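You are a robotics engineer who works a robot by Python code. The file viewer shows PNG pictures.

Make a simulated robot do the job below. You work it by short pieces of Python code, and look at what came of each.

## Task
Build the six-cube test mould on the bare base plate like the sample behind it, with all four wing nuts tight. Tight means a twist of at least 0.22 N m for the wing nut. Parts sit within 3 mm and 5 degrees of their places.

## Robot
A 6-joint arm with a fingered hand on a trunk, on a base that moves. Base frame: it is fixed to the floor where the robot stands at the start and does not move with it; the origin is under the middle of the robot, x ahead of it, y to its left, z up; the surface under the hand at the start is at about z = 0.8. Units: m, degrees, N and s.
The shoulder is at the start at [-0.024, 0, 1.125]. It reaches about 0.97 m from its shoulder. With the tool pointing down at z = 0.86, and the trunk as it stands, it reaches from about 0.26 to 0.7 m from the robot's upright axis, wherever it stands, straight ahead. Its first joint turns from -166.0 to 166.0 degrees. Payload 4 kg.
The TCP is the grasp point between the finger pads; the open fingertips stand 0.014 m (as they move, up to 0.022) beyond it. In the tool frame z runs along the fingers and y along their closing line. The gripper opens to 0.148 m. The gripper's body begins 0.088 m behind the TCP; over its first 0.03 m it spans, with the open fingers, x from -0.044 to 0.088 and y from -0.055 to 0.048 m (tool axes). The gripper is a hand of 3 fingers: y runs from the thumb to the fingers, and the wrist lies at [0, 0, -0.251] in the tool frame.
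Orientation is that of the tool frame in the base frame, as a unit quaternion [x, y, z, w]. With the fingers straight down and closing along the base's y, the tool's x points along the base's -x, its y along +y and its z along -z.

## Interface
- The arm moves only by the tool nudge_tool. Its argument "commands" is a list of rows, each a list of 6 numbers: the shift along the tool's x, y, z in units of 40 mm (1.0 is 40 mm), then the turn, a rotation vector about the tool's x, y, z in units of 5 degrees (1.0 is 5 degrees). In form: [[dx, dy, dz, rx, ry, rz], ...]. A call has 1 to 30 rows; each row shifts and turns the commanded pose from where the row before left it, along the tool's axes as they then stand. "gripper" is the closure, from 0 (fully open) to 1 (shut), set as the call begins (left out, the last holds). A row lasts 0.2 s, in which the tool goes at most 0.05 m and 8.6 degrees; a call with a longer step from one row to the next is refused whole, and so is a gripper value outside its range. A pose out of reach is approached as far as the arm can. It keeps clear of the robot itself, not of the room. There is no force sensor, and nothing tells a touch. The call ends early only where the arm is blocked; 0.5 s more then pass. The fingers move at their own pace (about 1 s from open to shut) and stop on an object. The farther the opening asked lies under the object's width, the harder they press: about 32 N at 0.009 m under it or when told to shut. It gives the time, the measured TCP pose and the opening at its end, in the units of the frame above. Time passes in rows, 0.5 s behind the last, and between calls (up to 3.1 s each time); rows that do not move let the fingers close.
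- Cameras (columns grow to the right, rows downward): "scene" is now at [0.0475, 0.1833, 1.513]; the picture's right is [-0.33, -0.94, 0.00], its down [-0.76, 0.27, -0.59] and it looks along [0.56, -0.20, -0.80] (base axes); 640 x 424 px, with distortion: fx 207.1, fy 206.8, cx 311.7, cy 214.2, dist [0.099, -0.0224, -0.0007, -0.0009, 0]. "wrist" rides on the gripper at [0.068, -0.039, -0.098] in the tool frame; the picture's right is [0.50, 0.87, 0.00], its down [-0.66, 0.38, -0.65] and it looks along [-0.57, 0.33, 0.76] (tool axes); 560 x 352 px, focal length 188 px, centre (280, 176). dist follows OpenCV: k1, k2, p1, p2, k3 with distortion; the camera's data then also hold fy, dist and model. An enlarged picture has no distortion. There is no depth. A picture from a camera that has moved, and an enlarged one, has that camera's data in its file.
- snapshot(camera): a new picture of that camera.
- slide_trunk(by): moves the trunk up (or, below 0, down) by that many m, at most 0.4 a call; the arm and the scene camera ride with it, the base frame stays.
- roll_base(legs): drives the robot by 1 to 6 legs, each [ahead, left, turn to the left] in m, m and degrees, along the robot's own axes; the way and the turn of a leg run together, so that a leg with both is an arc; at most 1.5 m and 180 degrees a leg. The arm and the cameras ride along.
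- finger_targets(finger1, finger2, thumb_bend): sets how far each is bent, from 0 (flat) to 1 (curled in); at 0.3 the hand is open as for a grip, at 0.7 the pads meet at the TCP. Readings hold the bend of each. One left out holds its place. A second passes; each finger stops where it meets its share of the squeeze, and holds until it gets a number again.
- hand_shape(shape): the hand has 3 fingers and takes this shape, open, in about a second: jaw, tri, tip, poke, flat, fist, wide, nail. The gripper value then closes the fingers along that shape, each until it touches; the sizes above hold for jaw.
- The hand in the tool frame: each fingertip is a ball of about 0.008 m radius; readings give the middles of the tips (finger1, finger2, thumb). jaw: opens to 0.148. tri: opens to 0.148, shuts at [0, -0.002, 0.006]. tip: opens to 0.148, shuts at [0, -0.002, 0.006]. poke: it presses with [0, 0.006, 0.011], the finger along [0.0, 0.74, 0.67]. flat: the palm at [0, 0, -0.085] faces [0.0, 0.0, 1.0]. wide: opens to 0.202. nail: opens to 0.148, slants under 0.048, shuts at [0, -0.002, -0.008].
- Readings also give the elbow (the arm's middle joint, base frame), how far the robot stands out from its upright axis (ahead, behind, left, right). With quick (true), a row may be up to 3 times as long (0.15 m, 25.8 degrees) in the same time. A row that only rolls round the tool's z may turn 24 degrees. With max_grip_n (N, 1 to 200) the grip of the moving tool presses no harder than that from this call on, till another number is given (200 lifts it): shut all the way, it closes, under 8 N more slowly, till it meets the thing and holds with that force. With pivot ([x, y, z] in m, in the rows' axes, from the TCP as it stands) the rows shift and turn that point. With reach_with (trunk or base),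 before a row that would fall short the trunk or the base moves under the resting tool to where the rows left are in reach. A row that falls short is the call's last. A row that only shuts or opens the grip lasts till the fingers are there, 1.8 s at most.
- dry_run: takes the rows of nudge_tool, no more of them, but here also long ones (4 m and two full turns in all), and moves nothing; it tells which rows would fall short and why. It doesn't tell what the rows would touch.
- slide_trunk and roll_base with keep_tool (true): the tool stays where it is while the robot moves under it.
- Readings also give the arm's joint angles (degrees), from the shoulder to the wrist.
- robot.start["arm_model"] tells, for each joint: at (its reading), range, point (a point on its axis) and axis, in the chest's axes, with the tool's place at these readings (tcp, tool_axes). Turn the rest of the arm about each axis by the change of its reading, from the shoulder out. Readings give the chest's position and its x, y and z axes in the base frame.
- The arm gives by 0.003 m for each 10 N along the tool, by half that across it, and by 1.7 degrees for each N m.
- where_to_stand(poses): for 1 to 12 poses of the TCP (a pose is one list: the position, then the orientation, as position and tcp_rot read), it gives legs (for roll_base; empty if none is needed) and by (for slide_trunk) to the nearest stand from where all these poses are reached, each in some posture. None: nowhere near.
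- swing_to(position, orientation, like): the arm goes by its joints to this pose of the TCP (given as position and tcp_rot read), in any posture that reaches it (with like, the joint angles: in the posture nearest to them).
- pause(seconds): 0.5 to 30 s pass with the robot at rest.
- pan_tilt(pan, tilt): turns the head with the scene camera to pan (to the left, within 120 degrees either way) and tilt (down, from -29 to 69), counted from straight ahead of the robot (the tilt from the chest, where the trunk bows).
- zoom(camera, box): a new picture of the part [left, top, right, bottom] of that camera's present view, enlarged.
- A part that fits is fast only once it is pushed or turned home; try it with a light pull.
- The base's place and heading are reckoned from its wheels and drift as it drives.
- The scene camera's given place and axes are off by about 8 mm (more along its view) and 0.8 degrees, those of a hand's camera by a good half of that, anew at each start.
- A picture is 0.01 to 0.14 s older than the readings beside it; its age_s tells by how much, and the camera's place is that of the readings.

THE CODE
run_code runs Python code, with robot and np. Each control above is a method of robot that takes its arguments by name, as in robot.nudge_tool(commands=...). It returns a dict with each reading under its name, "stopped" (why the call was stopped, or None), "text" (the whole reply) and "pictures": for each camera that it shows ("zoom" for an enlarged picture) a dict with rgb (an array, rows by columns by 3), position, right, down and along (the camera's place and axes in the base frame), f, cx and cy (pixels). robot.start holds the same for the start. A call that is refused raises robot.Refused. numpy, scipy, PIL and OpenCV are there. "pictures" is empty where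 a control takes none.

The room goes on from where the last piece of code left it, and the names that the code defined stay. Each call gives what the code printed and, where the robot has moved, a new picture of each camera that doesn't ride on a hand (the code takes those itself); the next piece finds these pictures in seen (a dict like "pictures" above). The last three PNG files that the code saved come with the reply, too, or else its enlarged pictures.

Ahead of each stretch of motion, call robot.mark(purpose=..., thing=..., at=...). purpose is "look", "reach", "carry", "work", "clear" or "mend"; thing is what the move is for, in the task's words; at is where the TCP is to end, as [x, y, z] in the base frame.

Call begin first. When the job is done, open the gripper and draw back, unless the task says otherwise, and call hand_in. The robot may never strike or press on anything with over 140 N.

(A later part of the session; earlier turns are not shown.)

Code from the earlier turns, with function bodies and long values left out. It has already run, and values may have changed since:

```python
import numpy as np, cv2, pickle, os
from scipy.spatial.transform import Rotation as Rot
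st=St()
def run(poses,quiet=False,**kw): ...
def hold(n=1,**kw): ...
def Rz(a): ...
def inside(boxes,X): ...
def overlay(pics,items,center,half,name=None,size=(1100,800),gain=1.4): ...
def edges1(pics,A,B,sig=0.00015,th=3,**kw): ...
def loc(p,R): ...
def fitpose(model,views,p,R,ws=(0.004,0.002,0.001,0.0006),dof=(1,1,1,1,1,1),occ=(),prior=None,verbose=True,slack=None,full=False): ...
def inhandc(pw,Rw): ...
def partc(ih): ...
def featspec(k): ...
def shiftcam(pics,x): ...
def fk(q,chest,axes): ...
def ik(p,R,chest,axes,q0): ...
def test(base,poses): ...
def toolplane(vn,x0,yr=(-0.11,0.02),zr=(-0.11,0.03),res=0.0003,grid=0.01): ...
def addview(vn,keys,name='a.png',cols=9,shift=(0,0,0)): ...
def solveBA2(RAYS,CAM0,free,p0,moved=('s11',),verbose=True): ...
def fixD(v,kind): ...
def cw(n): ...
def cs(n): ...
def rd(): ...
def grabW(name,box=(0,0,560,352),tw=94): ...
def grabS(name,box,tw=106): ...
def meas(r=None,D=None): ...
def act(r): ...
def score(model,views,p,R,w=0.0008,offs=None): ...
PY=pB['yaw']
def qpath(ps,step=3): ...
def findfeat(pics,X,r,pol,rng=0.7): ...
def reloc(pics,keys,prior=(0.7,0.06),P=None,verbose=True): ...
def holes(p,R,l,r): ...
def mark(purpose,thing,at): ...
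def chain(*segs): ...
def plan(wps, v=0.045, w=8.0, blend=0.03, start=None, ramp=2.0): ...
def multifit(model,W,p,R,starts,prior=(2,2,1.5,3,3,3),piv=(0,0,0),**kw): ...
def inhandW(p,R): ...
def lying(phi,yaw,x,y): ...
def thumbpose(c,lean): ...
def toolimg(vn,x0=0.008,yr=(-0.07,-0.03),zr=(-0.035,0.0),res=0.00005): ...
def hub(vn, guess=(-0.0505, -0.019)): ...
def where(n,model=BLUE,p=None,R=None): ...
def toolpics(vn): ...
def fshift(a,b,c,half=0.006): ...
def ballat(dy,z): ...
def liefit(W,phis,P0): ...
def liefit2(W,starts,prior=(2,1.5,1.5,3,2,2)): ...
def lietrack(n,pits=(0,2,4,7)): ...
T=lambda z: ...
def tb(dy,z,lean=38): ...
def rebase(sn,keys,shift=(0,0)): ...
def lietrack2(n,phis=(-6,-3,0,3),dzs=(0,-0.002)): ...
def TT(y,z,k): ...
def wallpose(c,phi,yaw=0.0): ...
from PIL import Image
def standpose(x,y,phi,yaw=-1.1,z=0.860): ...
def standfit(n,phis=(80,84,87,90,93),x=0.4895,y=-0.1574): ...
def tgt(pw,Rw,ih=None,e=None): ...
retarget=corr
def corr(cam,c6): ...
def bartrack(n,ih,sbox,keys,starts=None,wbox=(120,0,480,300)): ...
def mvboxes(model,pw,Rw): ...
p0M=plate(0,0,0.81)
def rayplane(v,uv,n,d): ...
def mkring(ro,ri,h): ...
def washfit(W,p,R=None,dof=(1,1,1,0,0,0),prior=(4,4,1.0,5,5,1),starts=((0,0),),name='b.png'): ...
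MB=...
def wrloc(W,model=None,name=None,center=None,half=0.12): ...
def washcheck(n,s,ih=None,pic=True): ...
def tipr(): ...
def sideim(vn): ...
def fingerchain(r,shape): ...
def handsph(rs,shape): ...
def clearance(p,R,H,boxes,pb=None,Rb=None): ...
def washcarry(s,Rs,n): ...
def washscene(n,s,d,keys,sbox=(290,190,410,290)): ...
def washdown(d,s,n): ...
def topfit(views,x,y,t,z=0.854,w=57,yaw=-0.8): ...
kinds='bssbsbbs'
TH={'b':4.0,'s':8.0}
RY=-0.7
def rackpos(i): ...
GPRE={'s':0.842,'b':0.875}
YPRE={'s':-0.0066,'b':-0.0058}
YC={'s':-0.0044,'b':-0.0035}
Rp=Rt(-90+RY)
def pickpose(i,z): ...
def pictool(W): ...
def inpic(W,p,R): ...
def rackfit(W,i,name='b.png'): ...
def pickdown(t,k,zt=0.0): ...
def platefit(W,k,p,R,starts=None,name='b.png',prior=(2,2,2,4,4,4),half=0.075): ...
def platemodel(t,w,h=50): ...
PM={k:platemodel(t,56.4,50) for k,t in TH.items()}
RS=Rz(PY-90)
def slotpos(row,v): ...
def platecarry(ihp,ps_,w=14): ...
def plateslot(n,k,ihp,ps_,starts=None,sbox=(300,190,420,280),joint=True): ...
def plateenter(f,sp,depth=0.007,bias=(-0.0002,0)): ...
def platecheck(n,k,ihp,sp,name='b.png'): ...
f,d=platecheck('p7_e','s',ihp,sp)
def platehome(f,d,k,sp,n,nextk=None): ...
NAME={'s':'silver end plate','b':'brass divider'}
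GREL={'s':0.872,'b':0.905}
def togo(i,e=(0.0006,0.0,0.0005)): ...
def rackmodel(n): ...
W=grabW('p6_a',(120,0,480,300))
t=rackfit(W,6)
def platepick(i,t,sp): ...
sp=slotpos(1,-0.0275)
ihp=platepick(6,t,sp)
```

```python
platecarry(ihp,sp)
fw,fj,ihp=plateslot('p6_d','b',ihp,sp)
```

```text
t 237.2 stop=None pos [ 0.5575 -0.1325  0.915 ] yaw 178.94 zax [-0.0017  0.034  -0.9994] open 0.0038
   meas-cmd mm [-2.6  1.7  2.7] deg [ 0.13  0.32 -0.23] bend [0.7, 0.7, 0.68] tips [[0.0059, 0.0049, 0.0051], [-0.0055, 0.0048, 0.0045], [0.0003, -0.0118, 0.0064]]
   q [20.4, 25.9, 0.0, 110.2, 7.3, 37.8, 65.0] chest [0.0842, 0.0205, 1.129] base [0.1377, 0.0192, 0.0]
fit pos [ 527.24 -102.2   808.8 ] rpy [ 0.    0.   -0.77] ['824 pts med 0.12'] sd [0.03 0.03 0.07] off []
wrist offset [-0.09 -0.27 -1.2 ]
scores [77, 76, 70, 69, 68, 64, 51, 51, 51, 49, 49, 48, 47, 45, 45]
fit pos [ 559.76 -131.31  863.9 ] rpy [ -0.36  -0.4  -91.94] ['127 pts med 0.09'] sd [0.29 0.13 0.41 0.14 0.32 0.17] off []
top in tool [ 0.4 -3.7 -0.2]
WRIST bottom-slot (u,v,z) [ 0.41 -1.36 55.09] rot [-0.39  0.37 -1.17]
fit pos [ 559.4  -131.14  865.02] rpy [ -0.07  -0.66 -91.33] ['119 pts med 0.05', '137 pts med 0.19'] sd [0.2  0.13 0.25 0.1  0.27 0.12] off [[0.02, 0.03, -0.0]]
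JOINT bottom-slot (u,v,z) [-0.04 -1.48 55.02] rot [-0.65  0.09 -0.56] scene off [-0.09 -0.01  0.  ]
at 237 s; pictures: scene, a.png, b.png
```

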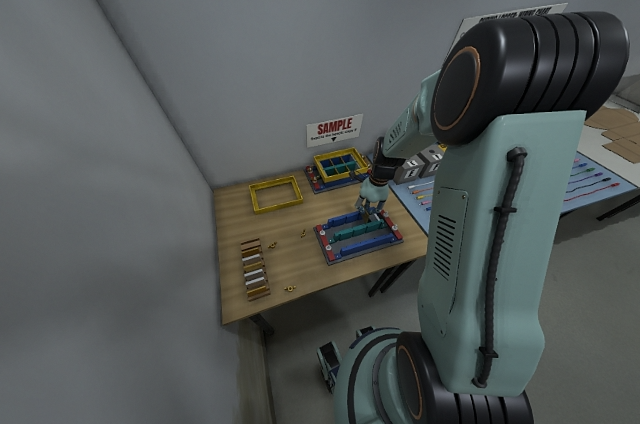

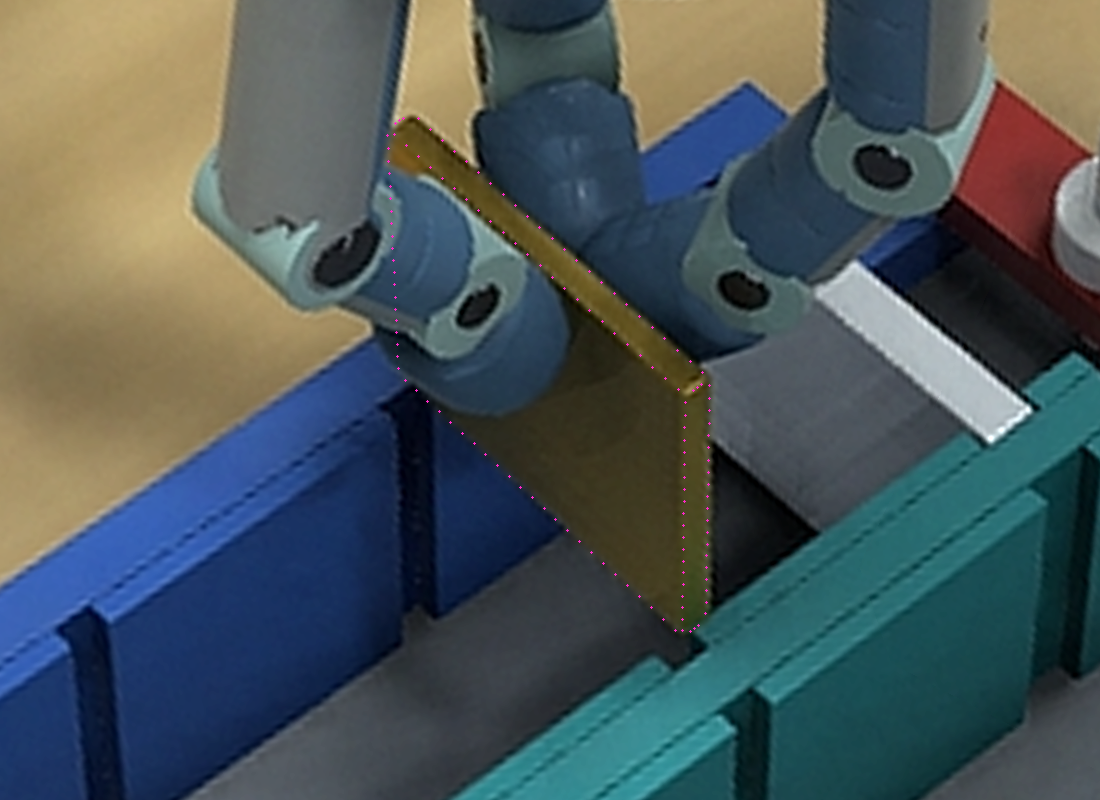

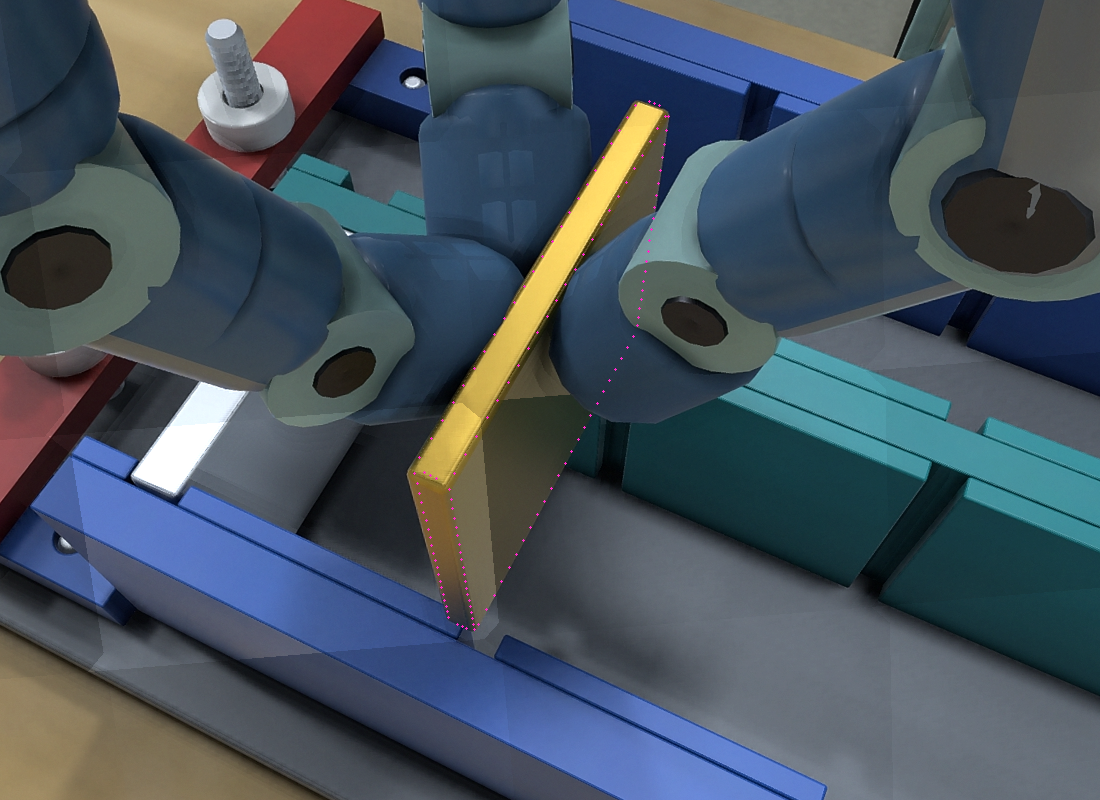

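```python
def plateenter(f,sp,depth=0.007,bias=(-0.0002,0)):
    rv=np.degrees((f[1]*RS.inv()).as_rotvec()); keep=np.where(np.abs(rv)<[1.0,0.8,0.35],rv,0)
    pt,Rtt=retarget(f[0],f[1],sp+[bias[0],bias[1],0.0525],Rot.from_rotvec(np.radians(keep))*RS)
    zs=[0,1.2,3.2,6]+[2.5+depth*1e3]
    run([(pt+[0,0,-z/1e3],Rtt) for z in zs])
plateenter(fj,sp)
f,d=platecheck('p6_e','b',ihp,sp)
```

```text
t 238.6 stop=None pos [ 0.5593 -0.1323  0.9012] yaw 179.62 zax [-0.0039  0.034  -0.9994] open 0.0038
   meas-cmd mm [-0.7  0.4  0.9] deg [ 0.12  0.43 -0.11] bend [0.7, 0.7, 0.68] tips [[0.0059, 0.0049, 0.0051], [-0.0055, 0.0048, 0.0045], [0.0003, -0.0118, 0.0064]]
   q [20.1, 27.3, 0.0, 110.4, 7.4, 36.1, 64.5] chest [0.0843, 0.0205, 1.129] base [0.1378, 0.0192, 0.0]
fit pos [ 526.34 -101.55  808.93] rpy [ 0.    0.   -0.77] ['828 pts med 0.16'] sd [0.04 0.03 0.07] off []
wrist offset [-0.99  0.38 -1.07]
[66, 64, 62, 43] bottom-slot [ 1.28  0.83 45.64] rot [-0.55  1.02  0.44] slip in hand [0.7 0.9 3.6]
at 239 s; pictures: scene, b.png
```

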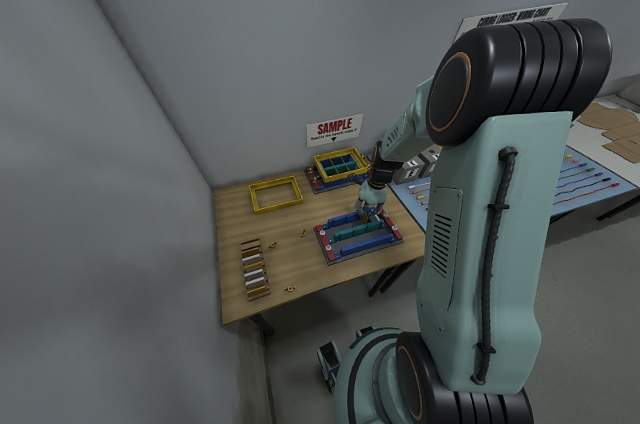

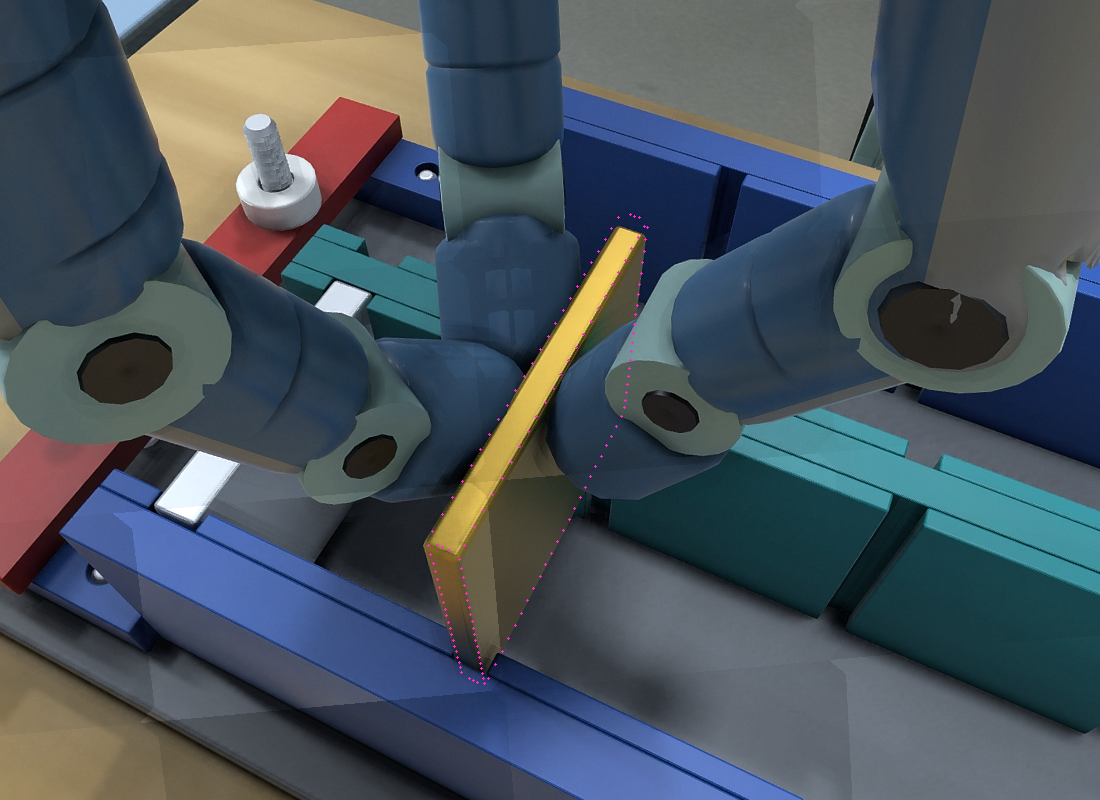

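```python
def platecheck(n,k,ihp,sp,name='b.png',W=None):
    W=W or grabW('w'+n,(60,0,520,330)); off=wrloc(W); pt_,Rt_=pictool(W)
    p0,R0=pt_+Rt_.apply(ihp[0]),Rt_*ihp[1]; M=PM[k]; res=[]; occ=[(MB,p0M+off,Rz(PY))]
    for dz in(0,0.004,0.007):
        a,b=fitpose(M,[W],p0+[0,0,dz],R0,ws=(0.001,0.0006),prior=(0.6,0.6,0.5 if dz==0 else 1.5,1,1,1),occ=occ,verbose=False); res.append((score(M,[W],a,b)*(1.2 if dz==0 else 1),a,b))
    sc=[int(r[0]) for r in res]; res.sort(key=lambda x:-x[0]); a,b=res[0][1:]
    if name: overlay(W,[(M,a,b)],a+[0,0,0.04],0.075,name)
    d=Rz(-PY).apply(a-off-sp); print(sc,'bottom-slot',np.round(d*1e3,2),'rot',np.round(np.degrees((b*RS.inv()).as_rotvec()),2),'slip in hand',np.round((a-p0)*1e3,1))
    return (a-off,b),d,a-p0
def platehome(f,d,k,sp,n):
    top=f[0]+f[1].apply([0,0,0.044])-sp; lat=-np.r_[top[:2],0]*0.7+[-0.0003,0,0]; H_=d[2]-0.0012; p0=st.cp.copy()
    run([(p0+lat*min(1,f_*1.5)+[0,0,-H_*f_],st.cR) for f_ in(0.08,0.24,0.44,0.64,0.82,0.94,1)],quiet=True)
    mark('clear',NAME[k],st.cp+[0,0,0.03])
    hold(1,gripper=GREL[k])
    W=grabW('w'+n,(60,0,520,330)); off=wrloc(W); M=PM[k]
    overlay(W,[(M,sp+off,RS)],sp+off+[0,0,0.04],0.075,'b.png')
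f,d,sl_=platecheck('p6_e','b',ihp,sp,name='a.png',W=cw('wp6_e'))
assert abs(sl_[2])<0.002
platehome(f,d,'b',sp,'p6_f')
```

```text
fit pos [ 526.34 -101.55  808.93] rpy [ 0.    0.   -0.77] ['828 pts med 0.16'] sd [0.04 0.03 0.07] off []
wrist offset [-0.99  0.38 -1.07]
[82, 56, 35] bottom-slot [ 0.4   0.2  42.04] rot [-0.43  0.49 -0.01] slip in hand [-0.2  0.2 -0. ]
t 241.5 stop=None pos [ 0.5593 -0.1323  0.8613] yaw 179.51 zax [-0.0039  0.034  -0.9994] open 0.0141
   meas-cmd mm [0.2 0.8 1.8] deg [ 0.12  0.43 -0.22] bend [0.68, 0.69, 0.66] tips [[0.0097, 0.0077, 0.0056], [-0.0087, 0.0071, 0.0047], [0.0003, -0.016, 0.0064]]
   q [19.9, 32.0, 0.0, 110.8, 8.4, 31.2, 63.5] chest [0.0843, 0.0206, 1.129] base [0.1378, 0.0192, 0.0]
fit pos [ 528.06 -100.23  810.05] rpy [ 0.    0.   -0.77] ['751 pts med 0.12'] sd [0.03 0.03 0.05] off []
wrist offset [0.73 1.69 0.05]
at 242 s; pictures: scene, a.png, b.png
```

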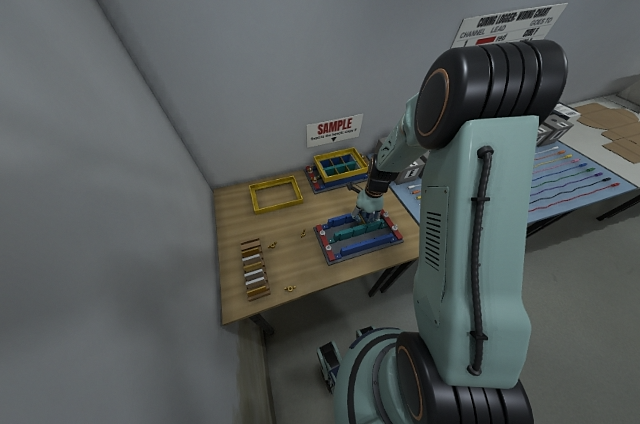

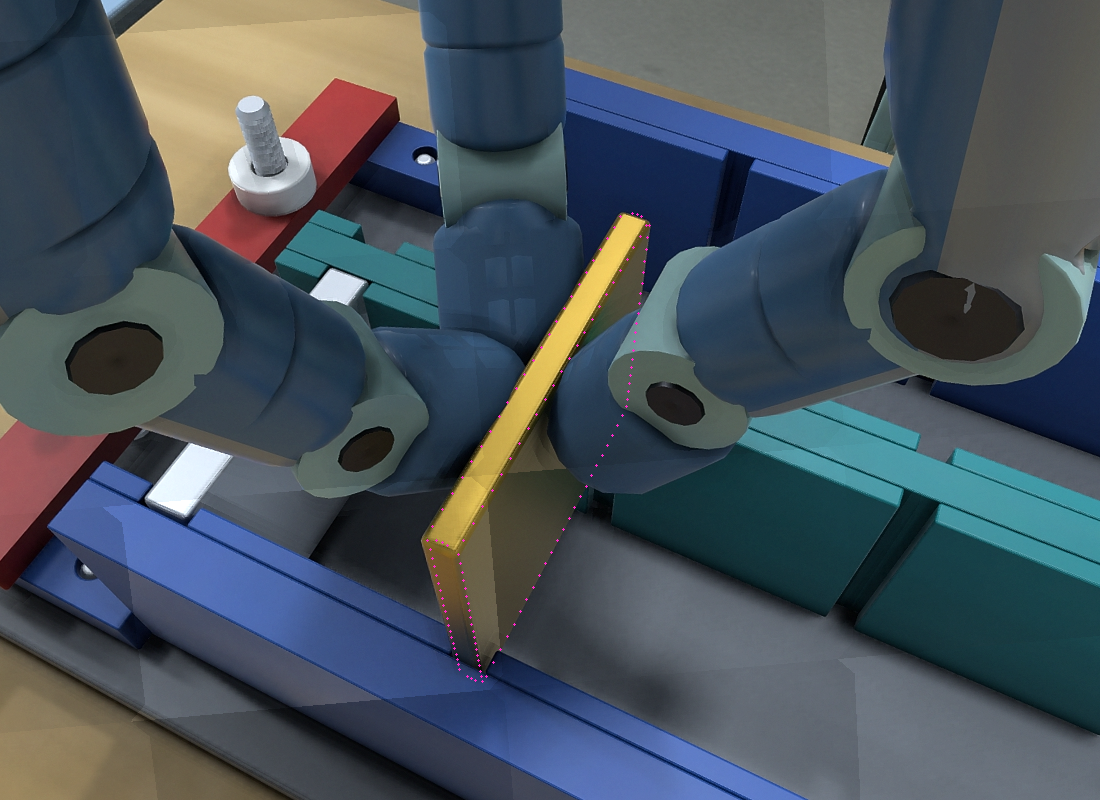

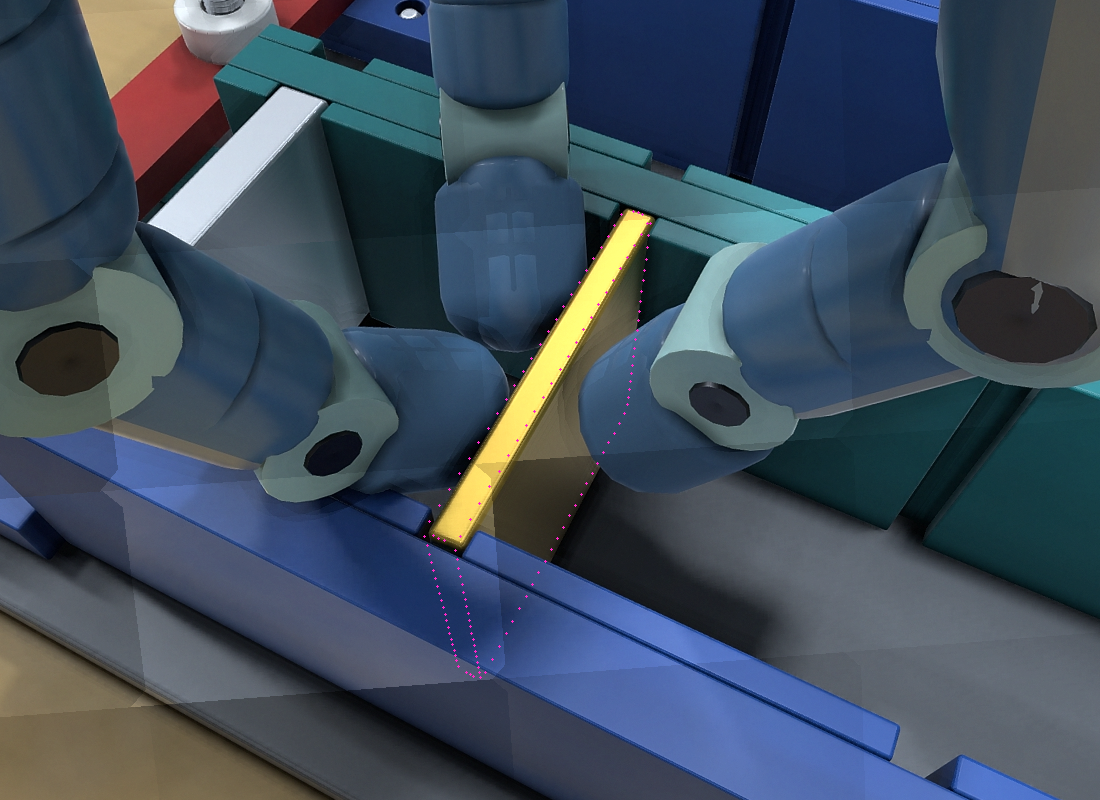

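```python
def pickdown(t,k,zt=0.0):
    d=t-np.array([0,YPRE[k],zt]); p0=st.cp.copy(); R0=st.cR; lat=np.r_[d[:2],0]; H_=d[2]
    run([(p0+R0.apply(lat*f+[0,0,z]),R0) for f,z in((0.7,0.002),(1,0.006),(1,H_-0.007),(1,H_-0.0025),(1,H_))],gripper=GPRE[k],quiet=True)
def fetch(i,sp):
    k=kinds[i]
    run(togo(i),gripper=GPRE['b'])
    W=grabW('p%d_a'%i,(120,0,480,300)); t=rackfit(W,i,name='c.png')
    assert abs(t[0])<0.004 and abs(t[1]-YPRE[k])<0.0035 and abs(t[2]-0.018)<0.003,t
    ihp=platepick(i,t,sp); top=ihp[0]+ihp[1].apply([0,0,0.05])
    assert abs(top[2])<0.003 and st.r['opening']>TH[k]/1e3-0.002,top
    platecarry(ihp,sp)
    return plateslot('p%d_d'%i,k,ihp,sp)
sp=slotpos(1,0.0275)
fw,fj,ihp=fetch(5,sp)
```

```text
t 245.2 stop=None pos [0.5769 0.3022 0.8757] yaw -90.85 zax [-0.0042 -0.0014 -1.    ] open 0.0192
   meas-cmd mm [ 1.1 -0.4  2.2] deg [-0.08  0.24 -0.15] bend [0.65, 0.65, 0.65] tips [[0.0151, 0.0089, 0.0065], [-0.0149, 0.0089, 0.006], [-0.0001, -0.0168, 0.006]]
   q [-31.8, 38.4, 0.0, 94.8, -6.1, 40.8, 37.1] chest [0.0842, 0.0205, 1.129] base [0.1378, 0.0192, 0.0]
[(183, [-1.3, 1.5, -0.5]), (164, [-1.2, 1.4, -0.5]), (155, [-1.2, 1.3, -0.5]), (155, [-1.2, 1.4, -0.5]), (91, [2.3, -0.3, -0.7])]
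plate top in tool [ 0.83 -8.09 19.62]
t 248.7 stop=None pos [0.573  0.3048 0.8762] yaw -90.85 zax [-0.0028  0.     -1.    ] open 0.0022
   meas-cmd mm [1.5 1.3 0.3] deg [ 0.    0.16 -0.15] bend [0.7, 0.7, 0.69] tips [[0.0062, 0.0051, 0.006], [-0.0061, 0.0055, 0.0055], [-0.0002, -0.0112, 0.0075]]
   q [-32.2, 37.8, 0.0, 95.7, -6.2, 40.5, 37.6] chest [0.0843, 0.0206, 1.129] base [0.1378, 0.0192, 0.0]
scores [89, 89, 88, 87, 87, 86, 67, 67, 66, 66, 61, 60, 60, 59, 41]
fit pos [571.5  305.33 826.77] rpy [-0.05 -2.47 -0.45] ['124 pts med 0.04'] sd [0.16 0.27 0.63 0.26 0.14 0.15] off []
top in tool [-0.5 -3.8 -1.4]
t 252.5 stop=None pos [ 0.5609 -0.078   0.9124] yaw 178.59 zax [-0.0056  0.04   -0.9992] open 0.0018
   meas-cmd mm [-0.5  1.   0.8] deg [-0.35  0.26 -0.18] bend [0.7, 0.7, 0.69] tips [[0.0062, 0.0051, 0.006], [-0.0061, 0.0055, 0.0055], [-0.0002, -0.0112, 0.0075]]
   q [13.8, 24.7, 0.0, 112.6, 6.7, 36.4, 72.2] chest [0.0843, 0.0204, 1.129] base [0.1377, 0.0192, 0.0]
fit pos [ 528.11 -100.41  808.38] rpy [ 0.    0.   -0.77] ['843 pts med 0.12'] sd [0.03 0.03 0.06] off []
wrist offset [ 0.79  1.52 -1.62]
scores [77, 76, 73, 73, 67, 64, 62, 56, 54, 52, 48, 48, 47, 42, 39]
fit pos [564.06 -74.83 862.14] rpy [  0.64  -0.36 -91.61] ['125 pts med 0.09'] sd [0.34 0.13 0.43 0.14 0.32 0.17] off []
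top in tool [-0.5 -3.6 -1.1]
WRIST bottom-slot (u,v,z) [ 3.1  -1.64 53.76] rot [-0.37 -0.63 -0.84]
fit pos [562.63 -76.45 863.74] rpy [  0.44  -0.66 -91.07] ['113 pts med 0.06', '140 pts med 0.22'] sd [0.21 0.12 0.26 0.1  0.3  0.13] off [[0.02, 0.05, -0.01]]
JOINT bottom-slot (u,v,z) [ 2.46 -1.75 53.74] rot [-0.67 -0.43 -0.29] scene off [-0.08 -0.    0.  ]
at 253 s; pictures: scene, c.png, a.png, b.png
```

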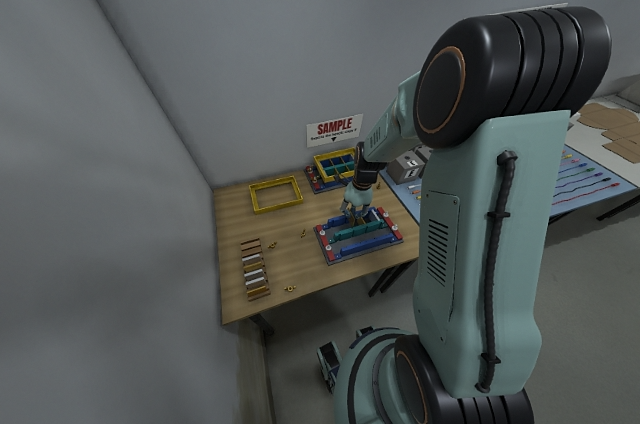

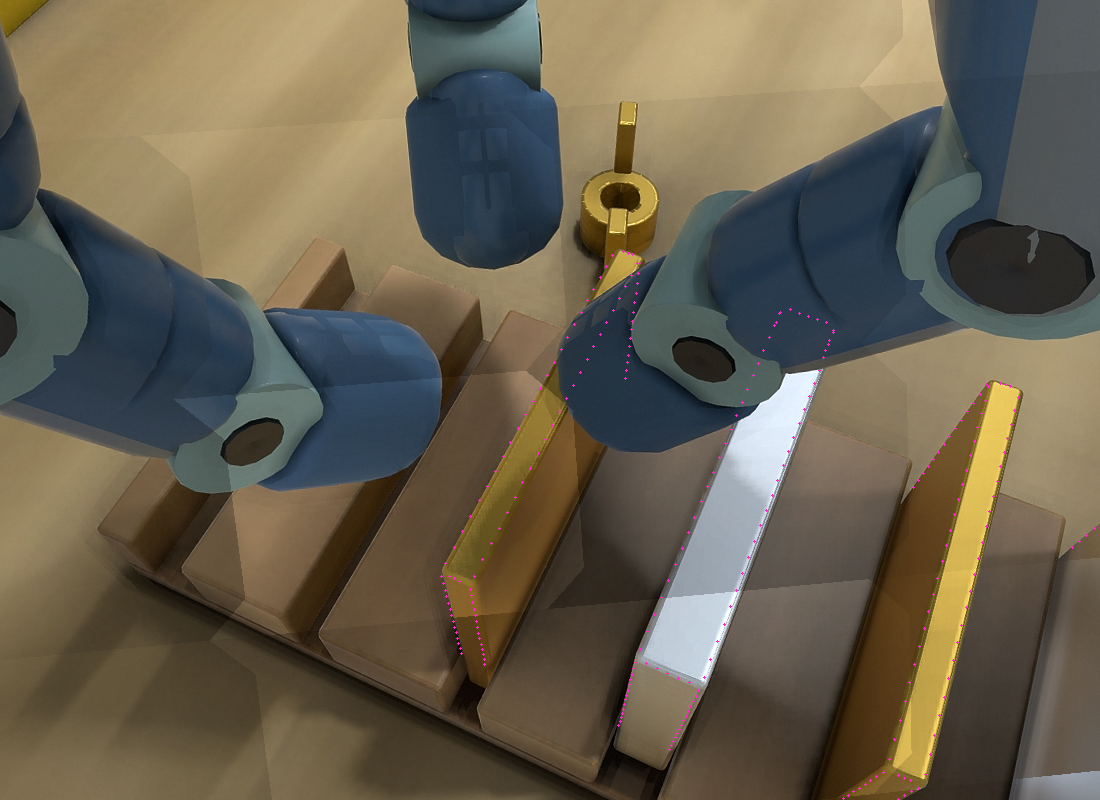

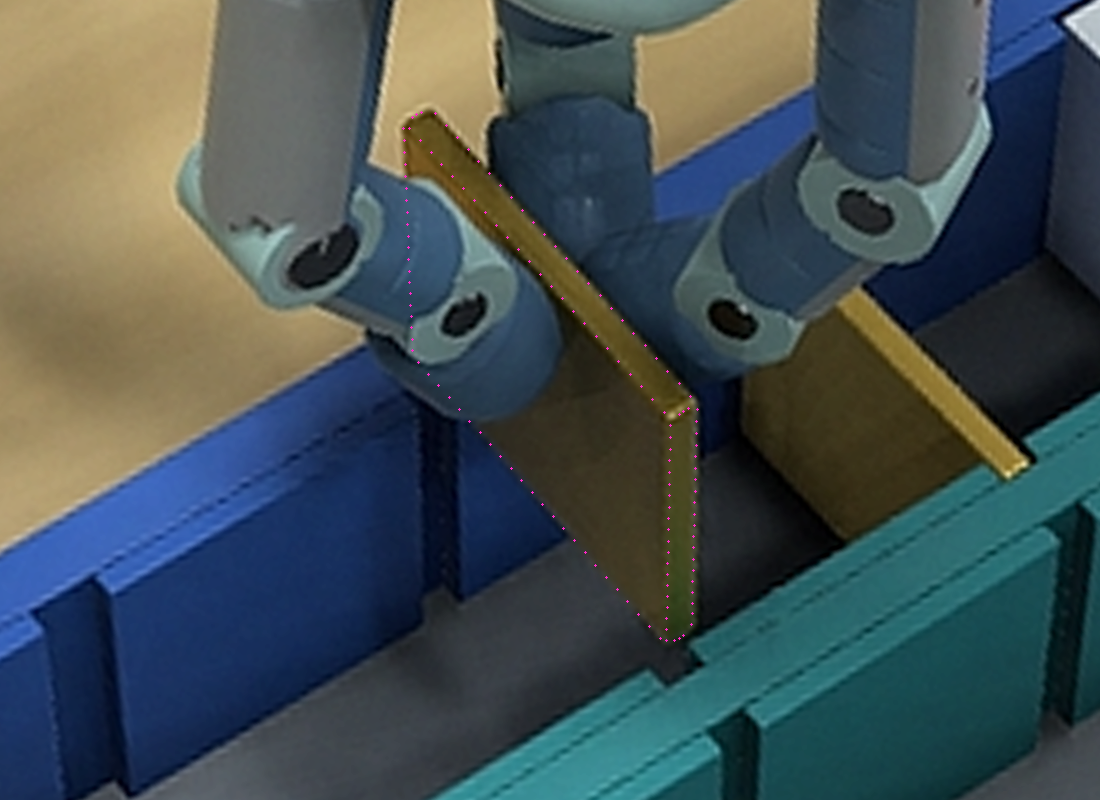

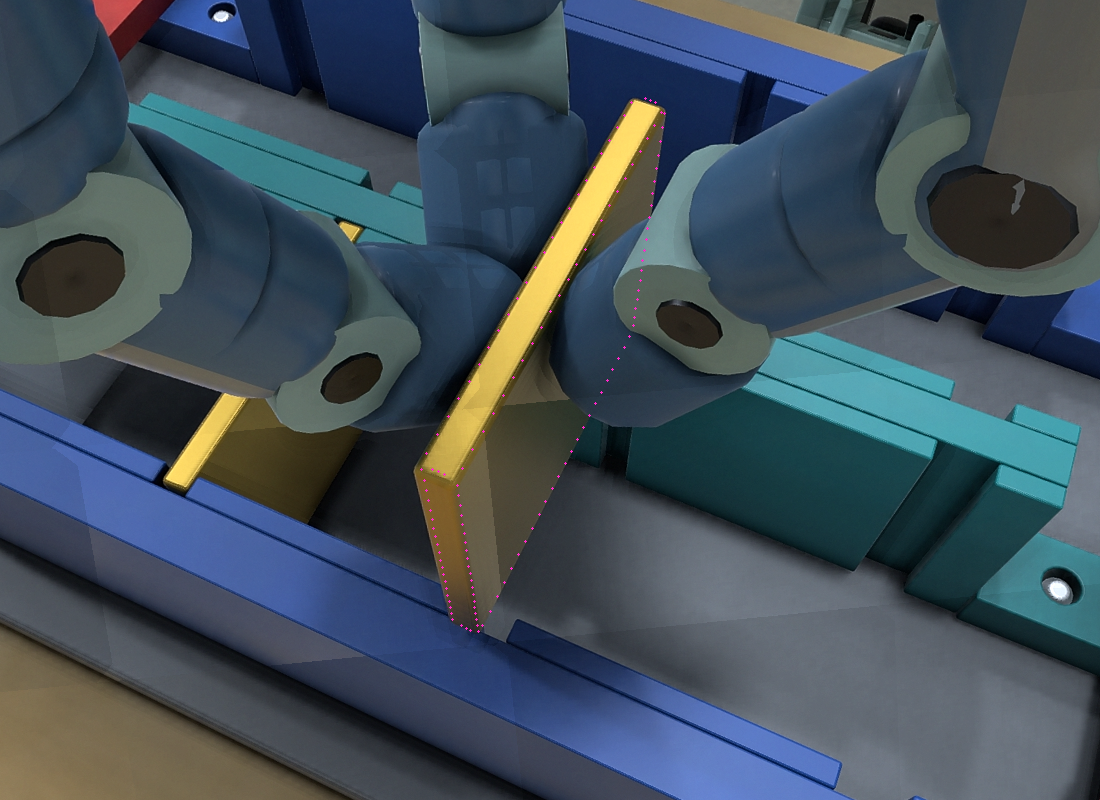

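```python
W=cw('wp5_d'); off=wrloc(W); W2=[dict(q,position=q['position']-off) for q in W]; S=cs('sp5_d'); S=[dict(q,position=q['position']+[0.00008,0,0]) for q in S]
for t_,w_ in((4,56.4),(4.4,56.4),(4.8,56.4),(4.4,57),(4.8,57)):
    M=platemodel(t_,w_); a2,b2,o2=fitpose(M,[W2,S],fj[0]+[0,-0.0002,0],fj[1],slack=[0.15,0],ws=(0.0015,0.001,0.0006,0.0004),full=True,prior=(2,2,2,2,2,2),verbose=False)
    print(t_,w_,score(M,[W2],a2,b2),score(M,[S],a2,b2),np.round(Rz(-PY).apply(a2-sp)*1e3,2),np.round(np.degrees((b2*RS.inv()).as_rotvec()),2))
M=platemodel(4.4,56.8); a2,b2,o2=fitpose(M,[W2,S],fj[0]+[0,-0.0002,0],fj[1],slack=[0.15,0],ws=(0.0015,0.001,0.0006,0.0004),full=True,prior=(2,2,2,2,2,2))
overlay(W2,[(M,a2,b2)],a2+[0.015,0,0.025],0.04,'b.png')
```

```text
fit pos [ 528.11 -100.41  808.38] rpy [ 0.    0.   -0.77] ['843 pts med 0.12'] sd [0.03 0.03 0.06] off []
wrist offset [ 0.79  1.52 -1.62]
4 56.4 71 90 [ 2.4  -1.75 53.74] [-0.66 -0.35 -0.28]
4.4 56.4 69 94 [ 2.48 -2.1  53.37] [-1.06 -0.13 -0.31]
4.8 56.4 73 92 [ 2.38 -2.16 53.35] [-1.17  0.38 -0.25]
4.4 57 62 92 [ 2.48 -2.03 53.53] [-1.07 -0.08 -0.33]
4.8 57 70 82 [ 2.07 -2.18 53.3 ] [-1.34  0.87 -0.32]
fit pos [562.69 -76.81 863.33] rpy [  0.11  -1.06 -91.08] ['125 pts med 0.06', '140 pts med 0.13'] sd [0.22 0.11 0.24 0.1  0.32 0.13] off [[-0.02, 0.09, -0.05]]
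at 253 s; pictures: b.png
```

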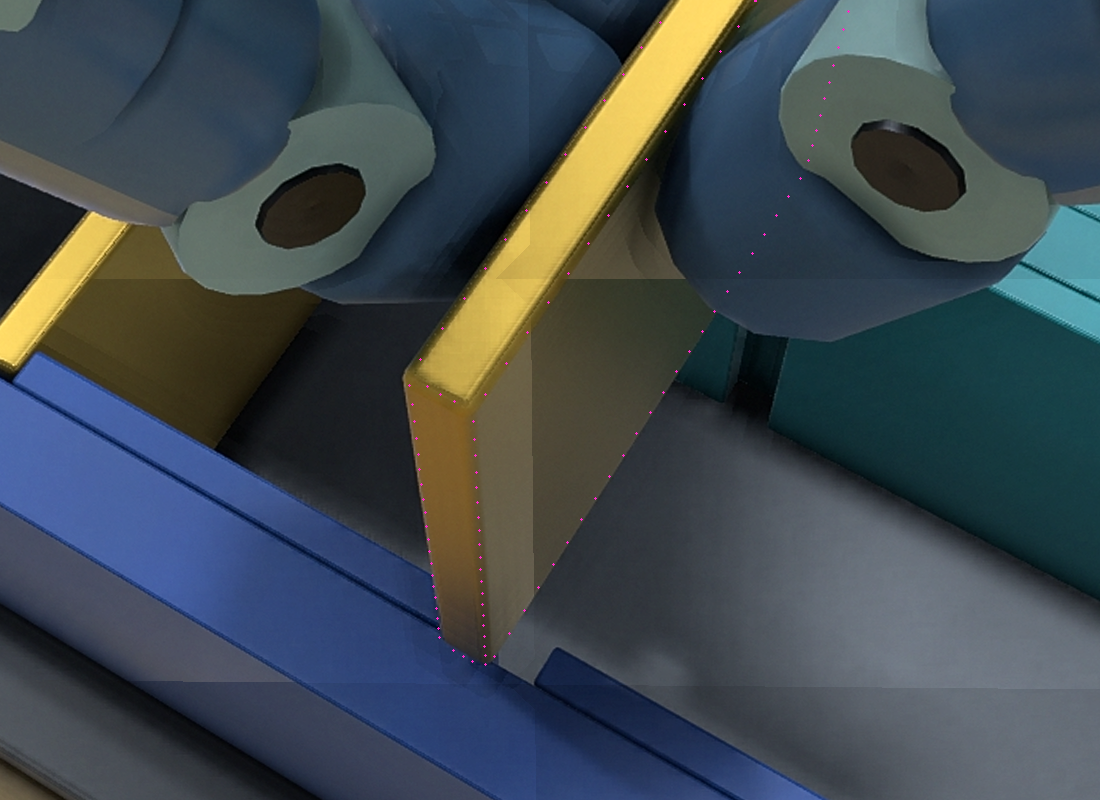

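```python
TH={'b':4.8,'s':8.7}; PM={k:platemodel(t,56.5,50) for k,t in TH.items()}
a2,b2,o2=fitpose(PM['b'],[W2,S],fj[0]+[0,-0.0002,0],fj[1],slack=[0.15,0],ws=(0.0015,0.001,0.0006,0.0004),full=True,prior=(2,2,2,2,2,2)); fj=(a2,b2); ihp=inpic(W2,a2,b2)
def platealign(f,sp,z=0.0518):
    rv=np.degrees((f[1]*RS.inv()).as_rotvec()); keep=np.where(np.abs(rv)<[0.8,0.8,0.35],rv,0)
    pt,Rtt=retarget(f[0],f[1],sp+[0,0,z],Rot.from_rotvec(np.radians(keep))*RS); run([(pt,Rtt)],quiet=True)
NEAR=[((0,0,0),(0,t,y)) for t in(-1,0,1) for y in(-0.7,0.7)]
platealign(fj,sp)
fw,fj,ihp=plateslot('p5_d2','b',ihp,sp,starts=NEAR)
```

```text
fit pos [562.42 -76.88 863.31] rpy [ -0.78  -1.26 -90.93] ['125 pts med 0.09', '140 pts med 0.23'] sd [0.19 0.11 0.25 0.12 0.26 0.13] off [[-0.01, -0.01, 0.0]]
fit pos [ 527.87 -101.97  808.4 ] rpy [ 0.    0.   -0.77] ['839 pts med 0.14'] sd [0.03 0.04 0.07] off []
wrist offset [ 0.54 -0.04 -1.6 ]
scores [88, 87, 87, 85, 84, 84]
fit pos [560.83 -74.54 860.07] rpy [ -0.96  -0.08 -90.82] ['125 pts med 0.08'] sd [0.24 0.12 0.4  0.14 0.25 0.15] off []
top in tool [ 0.  -3.9 -0.7]
WRIST bottom-slot (u,v,z) [ 0.09  0.17 51.67] rot [-0.06  0.96 -0.05]
fit pos [560.37 -74.56 861.68] rpy [ -0.4    0.16 -91.  ] ['123 pts med 0.08', '139 pts med 0.25'] sd [0.19 0.12 0.25 0.12 0.24 0.13] off [[-0.01, 0.08, -0.03]]
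JOINT bottom-slot (u,v,z) [ 0.17  0.11 51.68] rot [ 0.16  0.39 -0.23] scene off [-0.08 -0.05  0.  ]
at 253 s; pictures: scene, a.png, b.png
```

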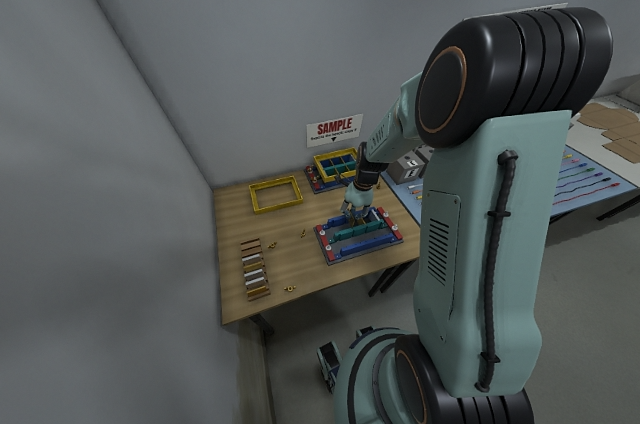

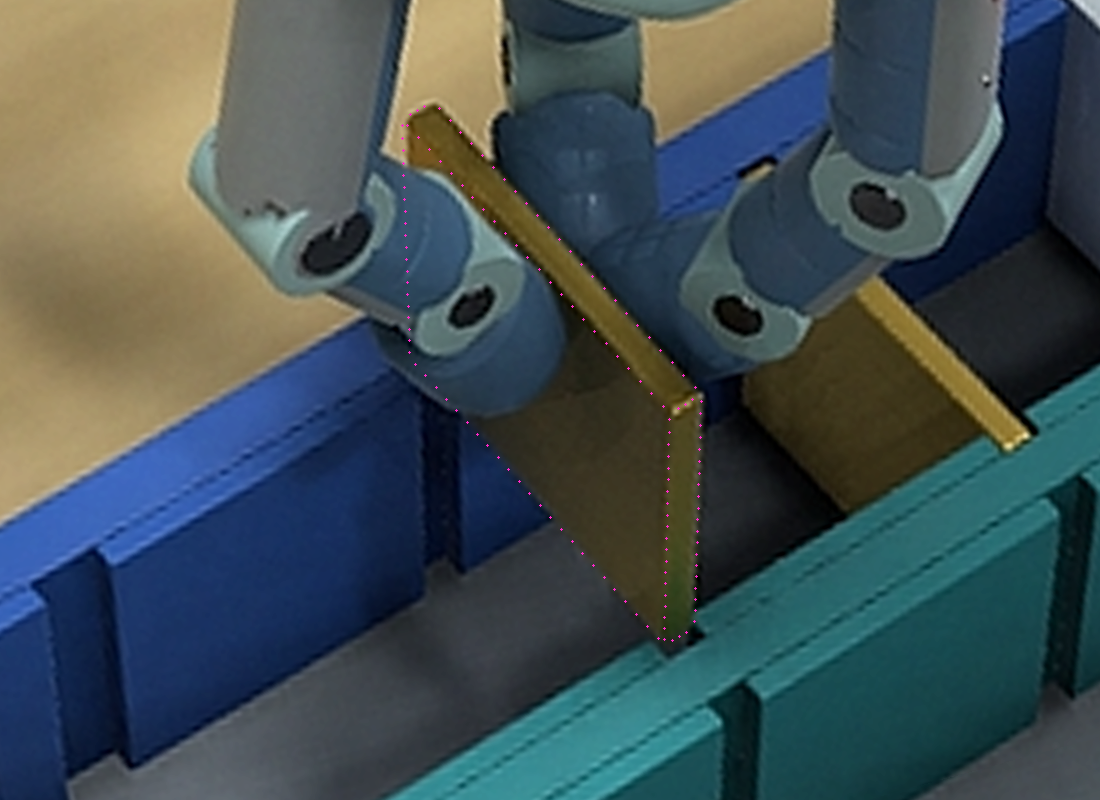

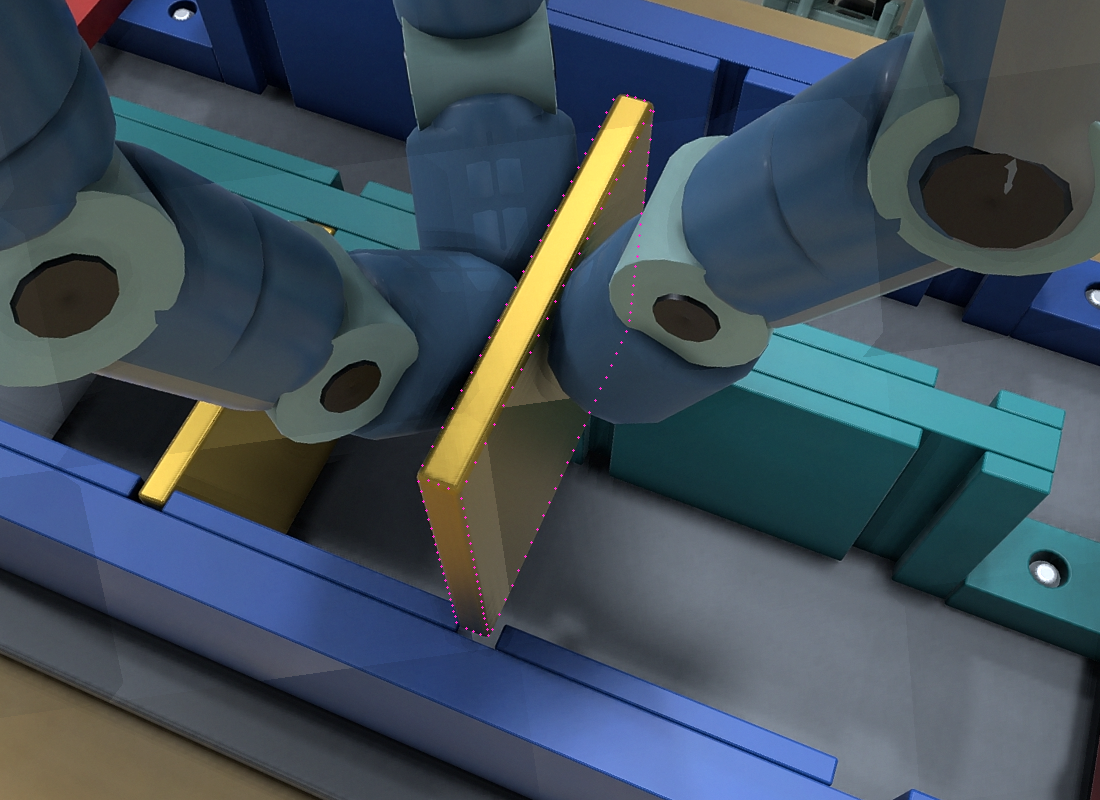

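```python
def plateenter(f,sp,depth=0.007,bias=(-0.0002,0)):
    rv=np.degrees((f[1]*RS.inv()).as_rotvec()); keep=np.where(np.abs(rv)<[0.8,0.8,0.35],rv,0); h=f[0][2]-sp[2]; z0=min(0.0522,h-0.0007)
    pt,Rtt=retarget(f[0],f[1],sp+[bias[0],bias[1],z0],Rot.from_rotvec(np.radians(keep))*RS)
    big=np.linalg.norm((f[0]-sp)[:2])>0.0008
    zs=([0,0.7] if big else [0])+[2.6,5.5,(z0-0.05+depth)*1e3]
    run([(pt+[0,0,-z/1e3],Rtt) for z in zs],quiet=True)
def insert(i,fj,ihp,sp):
    k=kinds[i]; plateenter(fj,sp)
    f,d,sl_=platecheck('p%d_e'%i,k,ihp,sp,name='b.png')
    assert abs(sl_[2])<0.002 and d[2]<0.046,(sl_,d)
    platehome(f,d,k,sp,'p%d_f'%i)
    import shutil; shutil.copy('b.png','seat.png')
insert(5,fj,ihp,sp)
seat=Image.open('seat.png').copy()
sp=slotpos(1,0.0845)
fw,fj,ihp=fetch(4,sp)
seat.save('c.png')
```

```text
fit pos [ 527.83 -101.49  808.7 ] rpy [ 0.    0.   -0.77] ['854 pts med 0.17'] sd [0.03 0.04 0.07] off []
wrist offset [ 0.5   0.44 -1.3 ]
[57, 34, 23] bottom-slot [ 0.54  0.92 45.07] rot [1.4  0.96 0.69] slip in hand [0.1 0.4 0. ]
t 257.2 stop=None pos [ 0.5573 -0.0773  0.8604] yaw 178.70 zax [-0.0034  0.064  -0.9979] open 0.0155
   meas-cmd mm [-0.3  0.5  2.9] deg [-0.22  0.13 -0.06] bend [0.68, 0.7, 0.66] tips [[0.0097, 0.0066, 0.0044], [-0.0065, 0.0075, 0.0032], [-0.0001, -0.0147, 0.0057]]
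   q [14.3, 30.7, 0.0, 113.6, 10.8, 29.9, 67.7] chest [0.0842, 0.0207, 1.129] base [0.1378, 0.0192, 0.0]
fit pos [ 527.12 -101.15  809.45] rpy [ 0.    0.   -0.77] ['744 pts med 0.13'] sd [0.03 0.04 0.05] off []
wrist offset [-0.21  0.78 -0.55]
t 260.9 stop=None pos [0.5494 0.3044 0.8737] yaw -90.85 zax [-0.0071  0.0015 -1.    ] open 0.0182
   meas-cmd mm [0.8 1.4 0.2] deg [ 0.08  0.4  -0.15] bend [0.65, 0.65, 0.65] tips [[0.0148, 0.0086, 0.0065], [-0.0146, 0.0085, 0.0062], [0.0006, -0.0171, 0.0063]]
   q [-33.5, 36.1, 0.0, 100.2, -6.5, 37.8, 39.2] chest [0.0842, 0.0205, 1.129] base [0.1377, 0.0192, 0.0]
[(191, [-1.3, 0.5, -0.8]), (170, [-1.4, 0.1, -0.6]), (168, [-1.4, 0.1, -0.6]), (167, [-1.4, 0.1, -0.6]), (94, [1.1, -0.4, -1.1])]
plate top in tool [-1.22 -7.22 19.39]
t 264.4 stop=None pos [0.5465 0.3026 0.8782] yaw -90.77 zax [-0.0028  0.     -1.    ] open 0.0094
   meas-cmd mm [0.1 0.8 2.1] deg [ 0.    0.16 -0.07] bend [0.7, 0.71, 0.66] tips [[0.0069, 0.0037, 0.004], [-0.0064, 0.0041, 0.0046], [-0.0004, -0.0161, 0.0056]]
   q [-33.4, 35.3, 0.0, 100.9, -6.5, 37.8, 39.1] chest [0.0843, 0.0206, 1.129] base [0.1378, 0.0192, 0.0]
scores [106, 106, 105, 104, 103, 102, 87, 69, 69, 69, 66, 57, 54, 52, 51]
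fit pos [541.26 303.4  827.88] rpy [-0.57 -1.26 -0.41] ['135 pts med 0.06'] sd [0.1  0.18 0.29 0.2  0.12 0.13] off []
top in tool [ 0.1 -5.9 -0.1]
t 268.0 stop=None pos [ 0.5616 -0.0223  0.9131] yaw 178.83 zax [ 0.0062  0.0239 -0.9997] open 0.0094
   meas-cmd mm [0.1 1.8 0.2] deg [-0.23  0.3  -0.02] bend [0.71, 0.71, 0.66] tips [[0.0066, 0.0042, 0.0054], [-0.0064, 0.0041, 0.0046], [-0.0004, -0.0161, 0.0056]]
   q [6.3, 22.9, 0.0, 115.5, 4.1, 33.8, 81.7] chest [0.0844, 0.0205, 1.129] base [0.1378, 0.0192, 0.0]
fit pos [ 527.38 -101.6   809.08] rpy [ 0.    0.   -0.77] ['779 pts med 0.17'] sd [0.03 0.05 0.07] off []
wrist offset [ 0.05  0.33 -0.92]
scores [91, 90, 90, 89, 89, 88, 88, 88, 88, 66, 62, 62, 50, 47, 45]
fit pos [563.11 -18.27 863.4 ] rpy [ -0.44  -1.37 -91.41] ['136 pts med 0.08'] sd [0.18 0.09 0.31 0.12 0.23 0.13] off []
top in tool [ 0.2 -6.  -0.1]
WRIST bottom-slot (u,v,z) [ 2.11 -0.9  54.32] rot [-1.36  0.47 -0.64]
fit pos [563.16 -18.76 864.61] rpy [ -0.42  -1.42 -91.33] ['136 pts med 0.08', '143 pts med 0.18'] sd [0.16 0.1  0.21 0.1  0.2  0.11] off [[-0.01, 0.16, -0.06]]
JOINT bottom-slot (u,v,z) [ 2.21 -1.06 54.61] rot [-1.42  0.45 -0.57] scene off [-0.08  0.28  0.  ]
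at 268 s; pictures: scene, a.png, b.png, c.png
```

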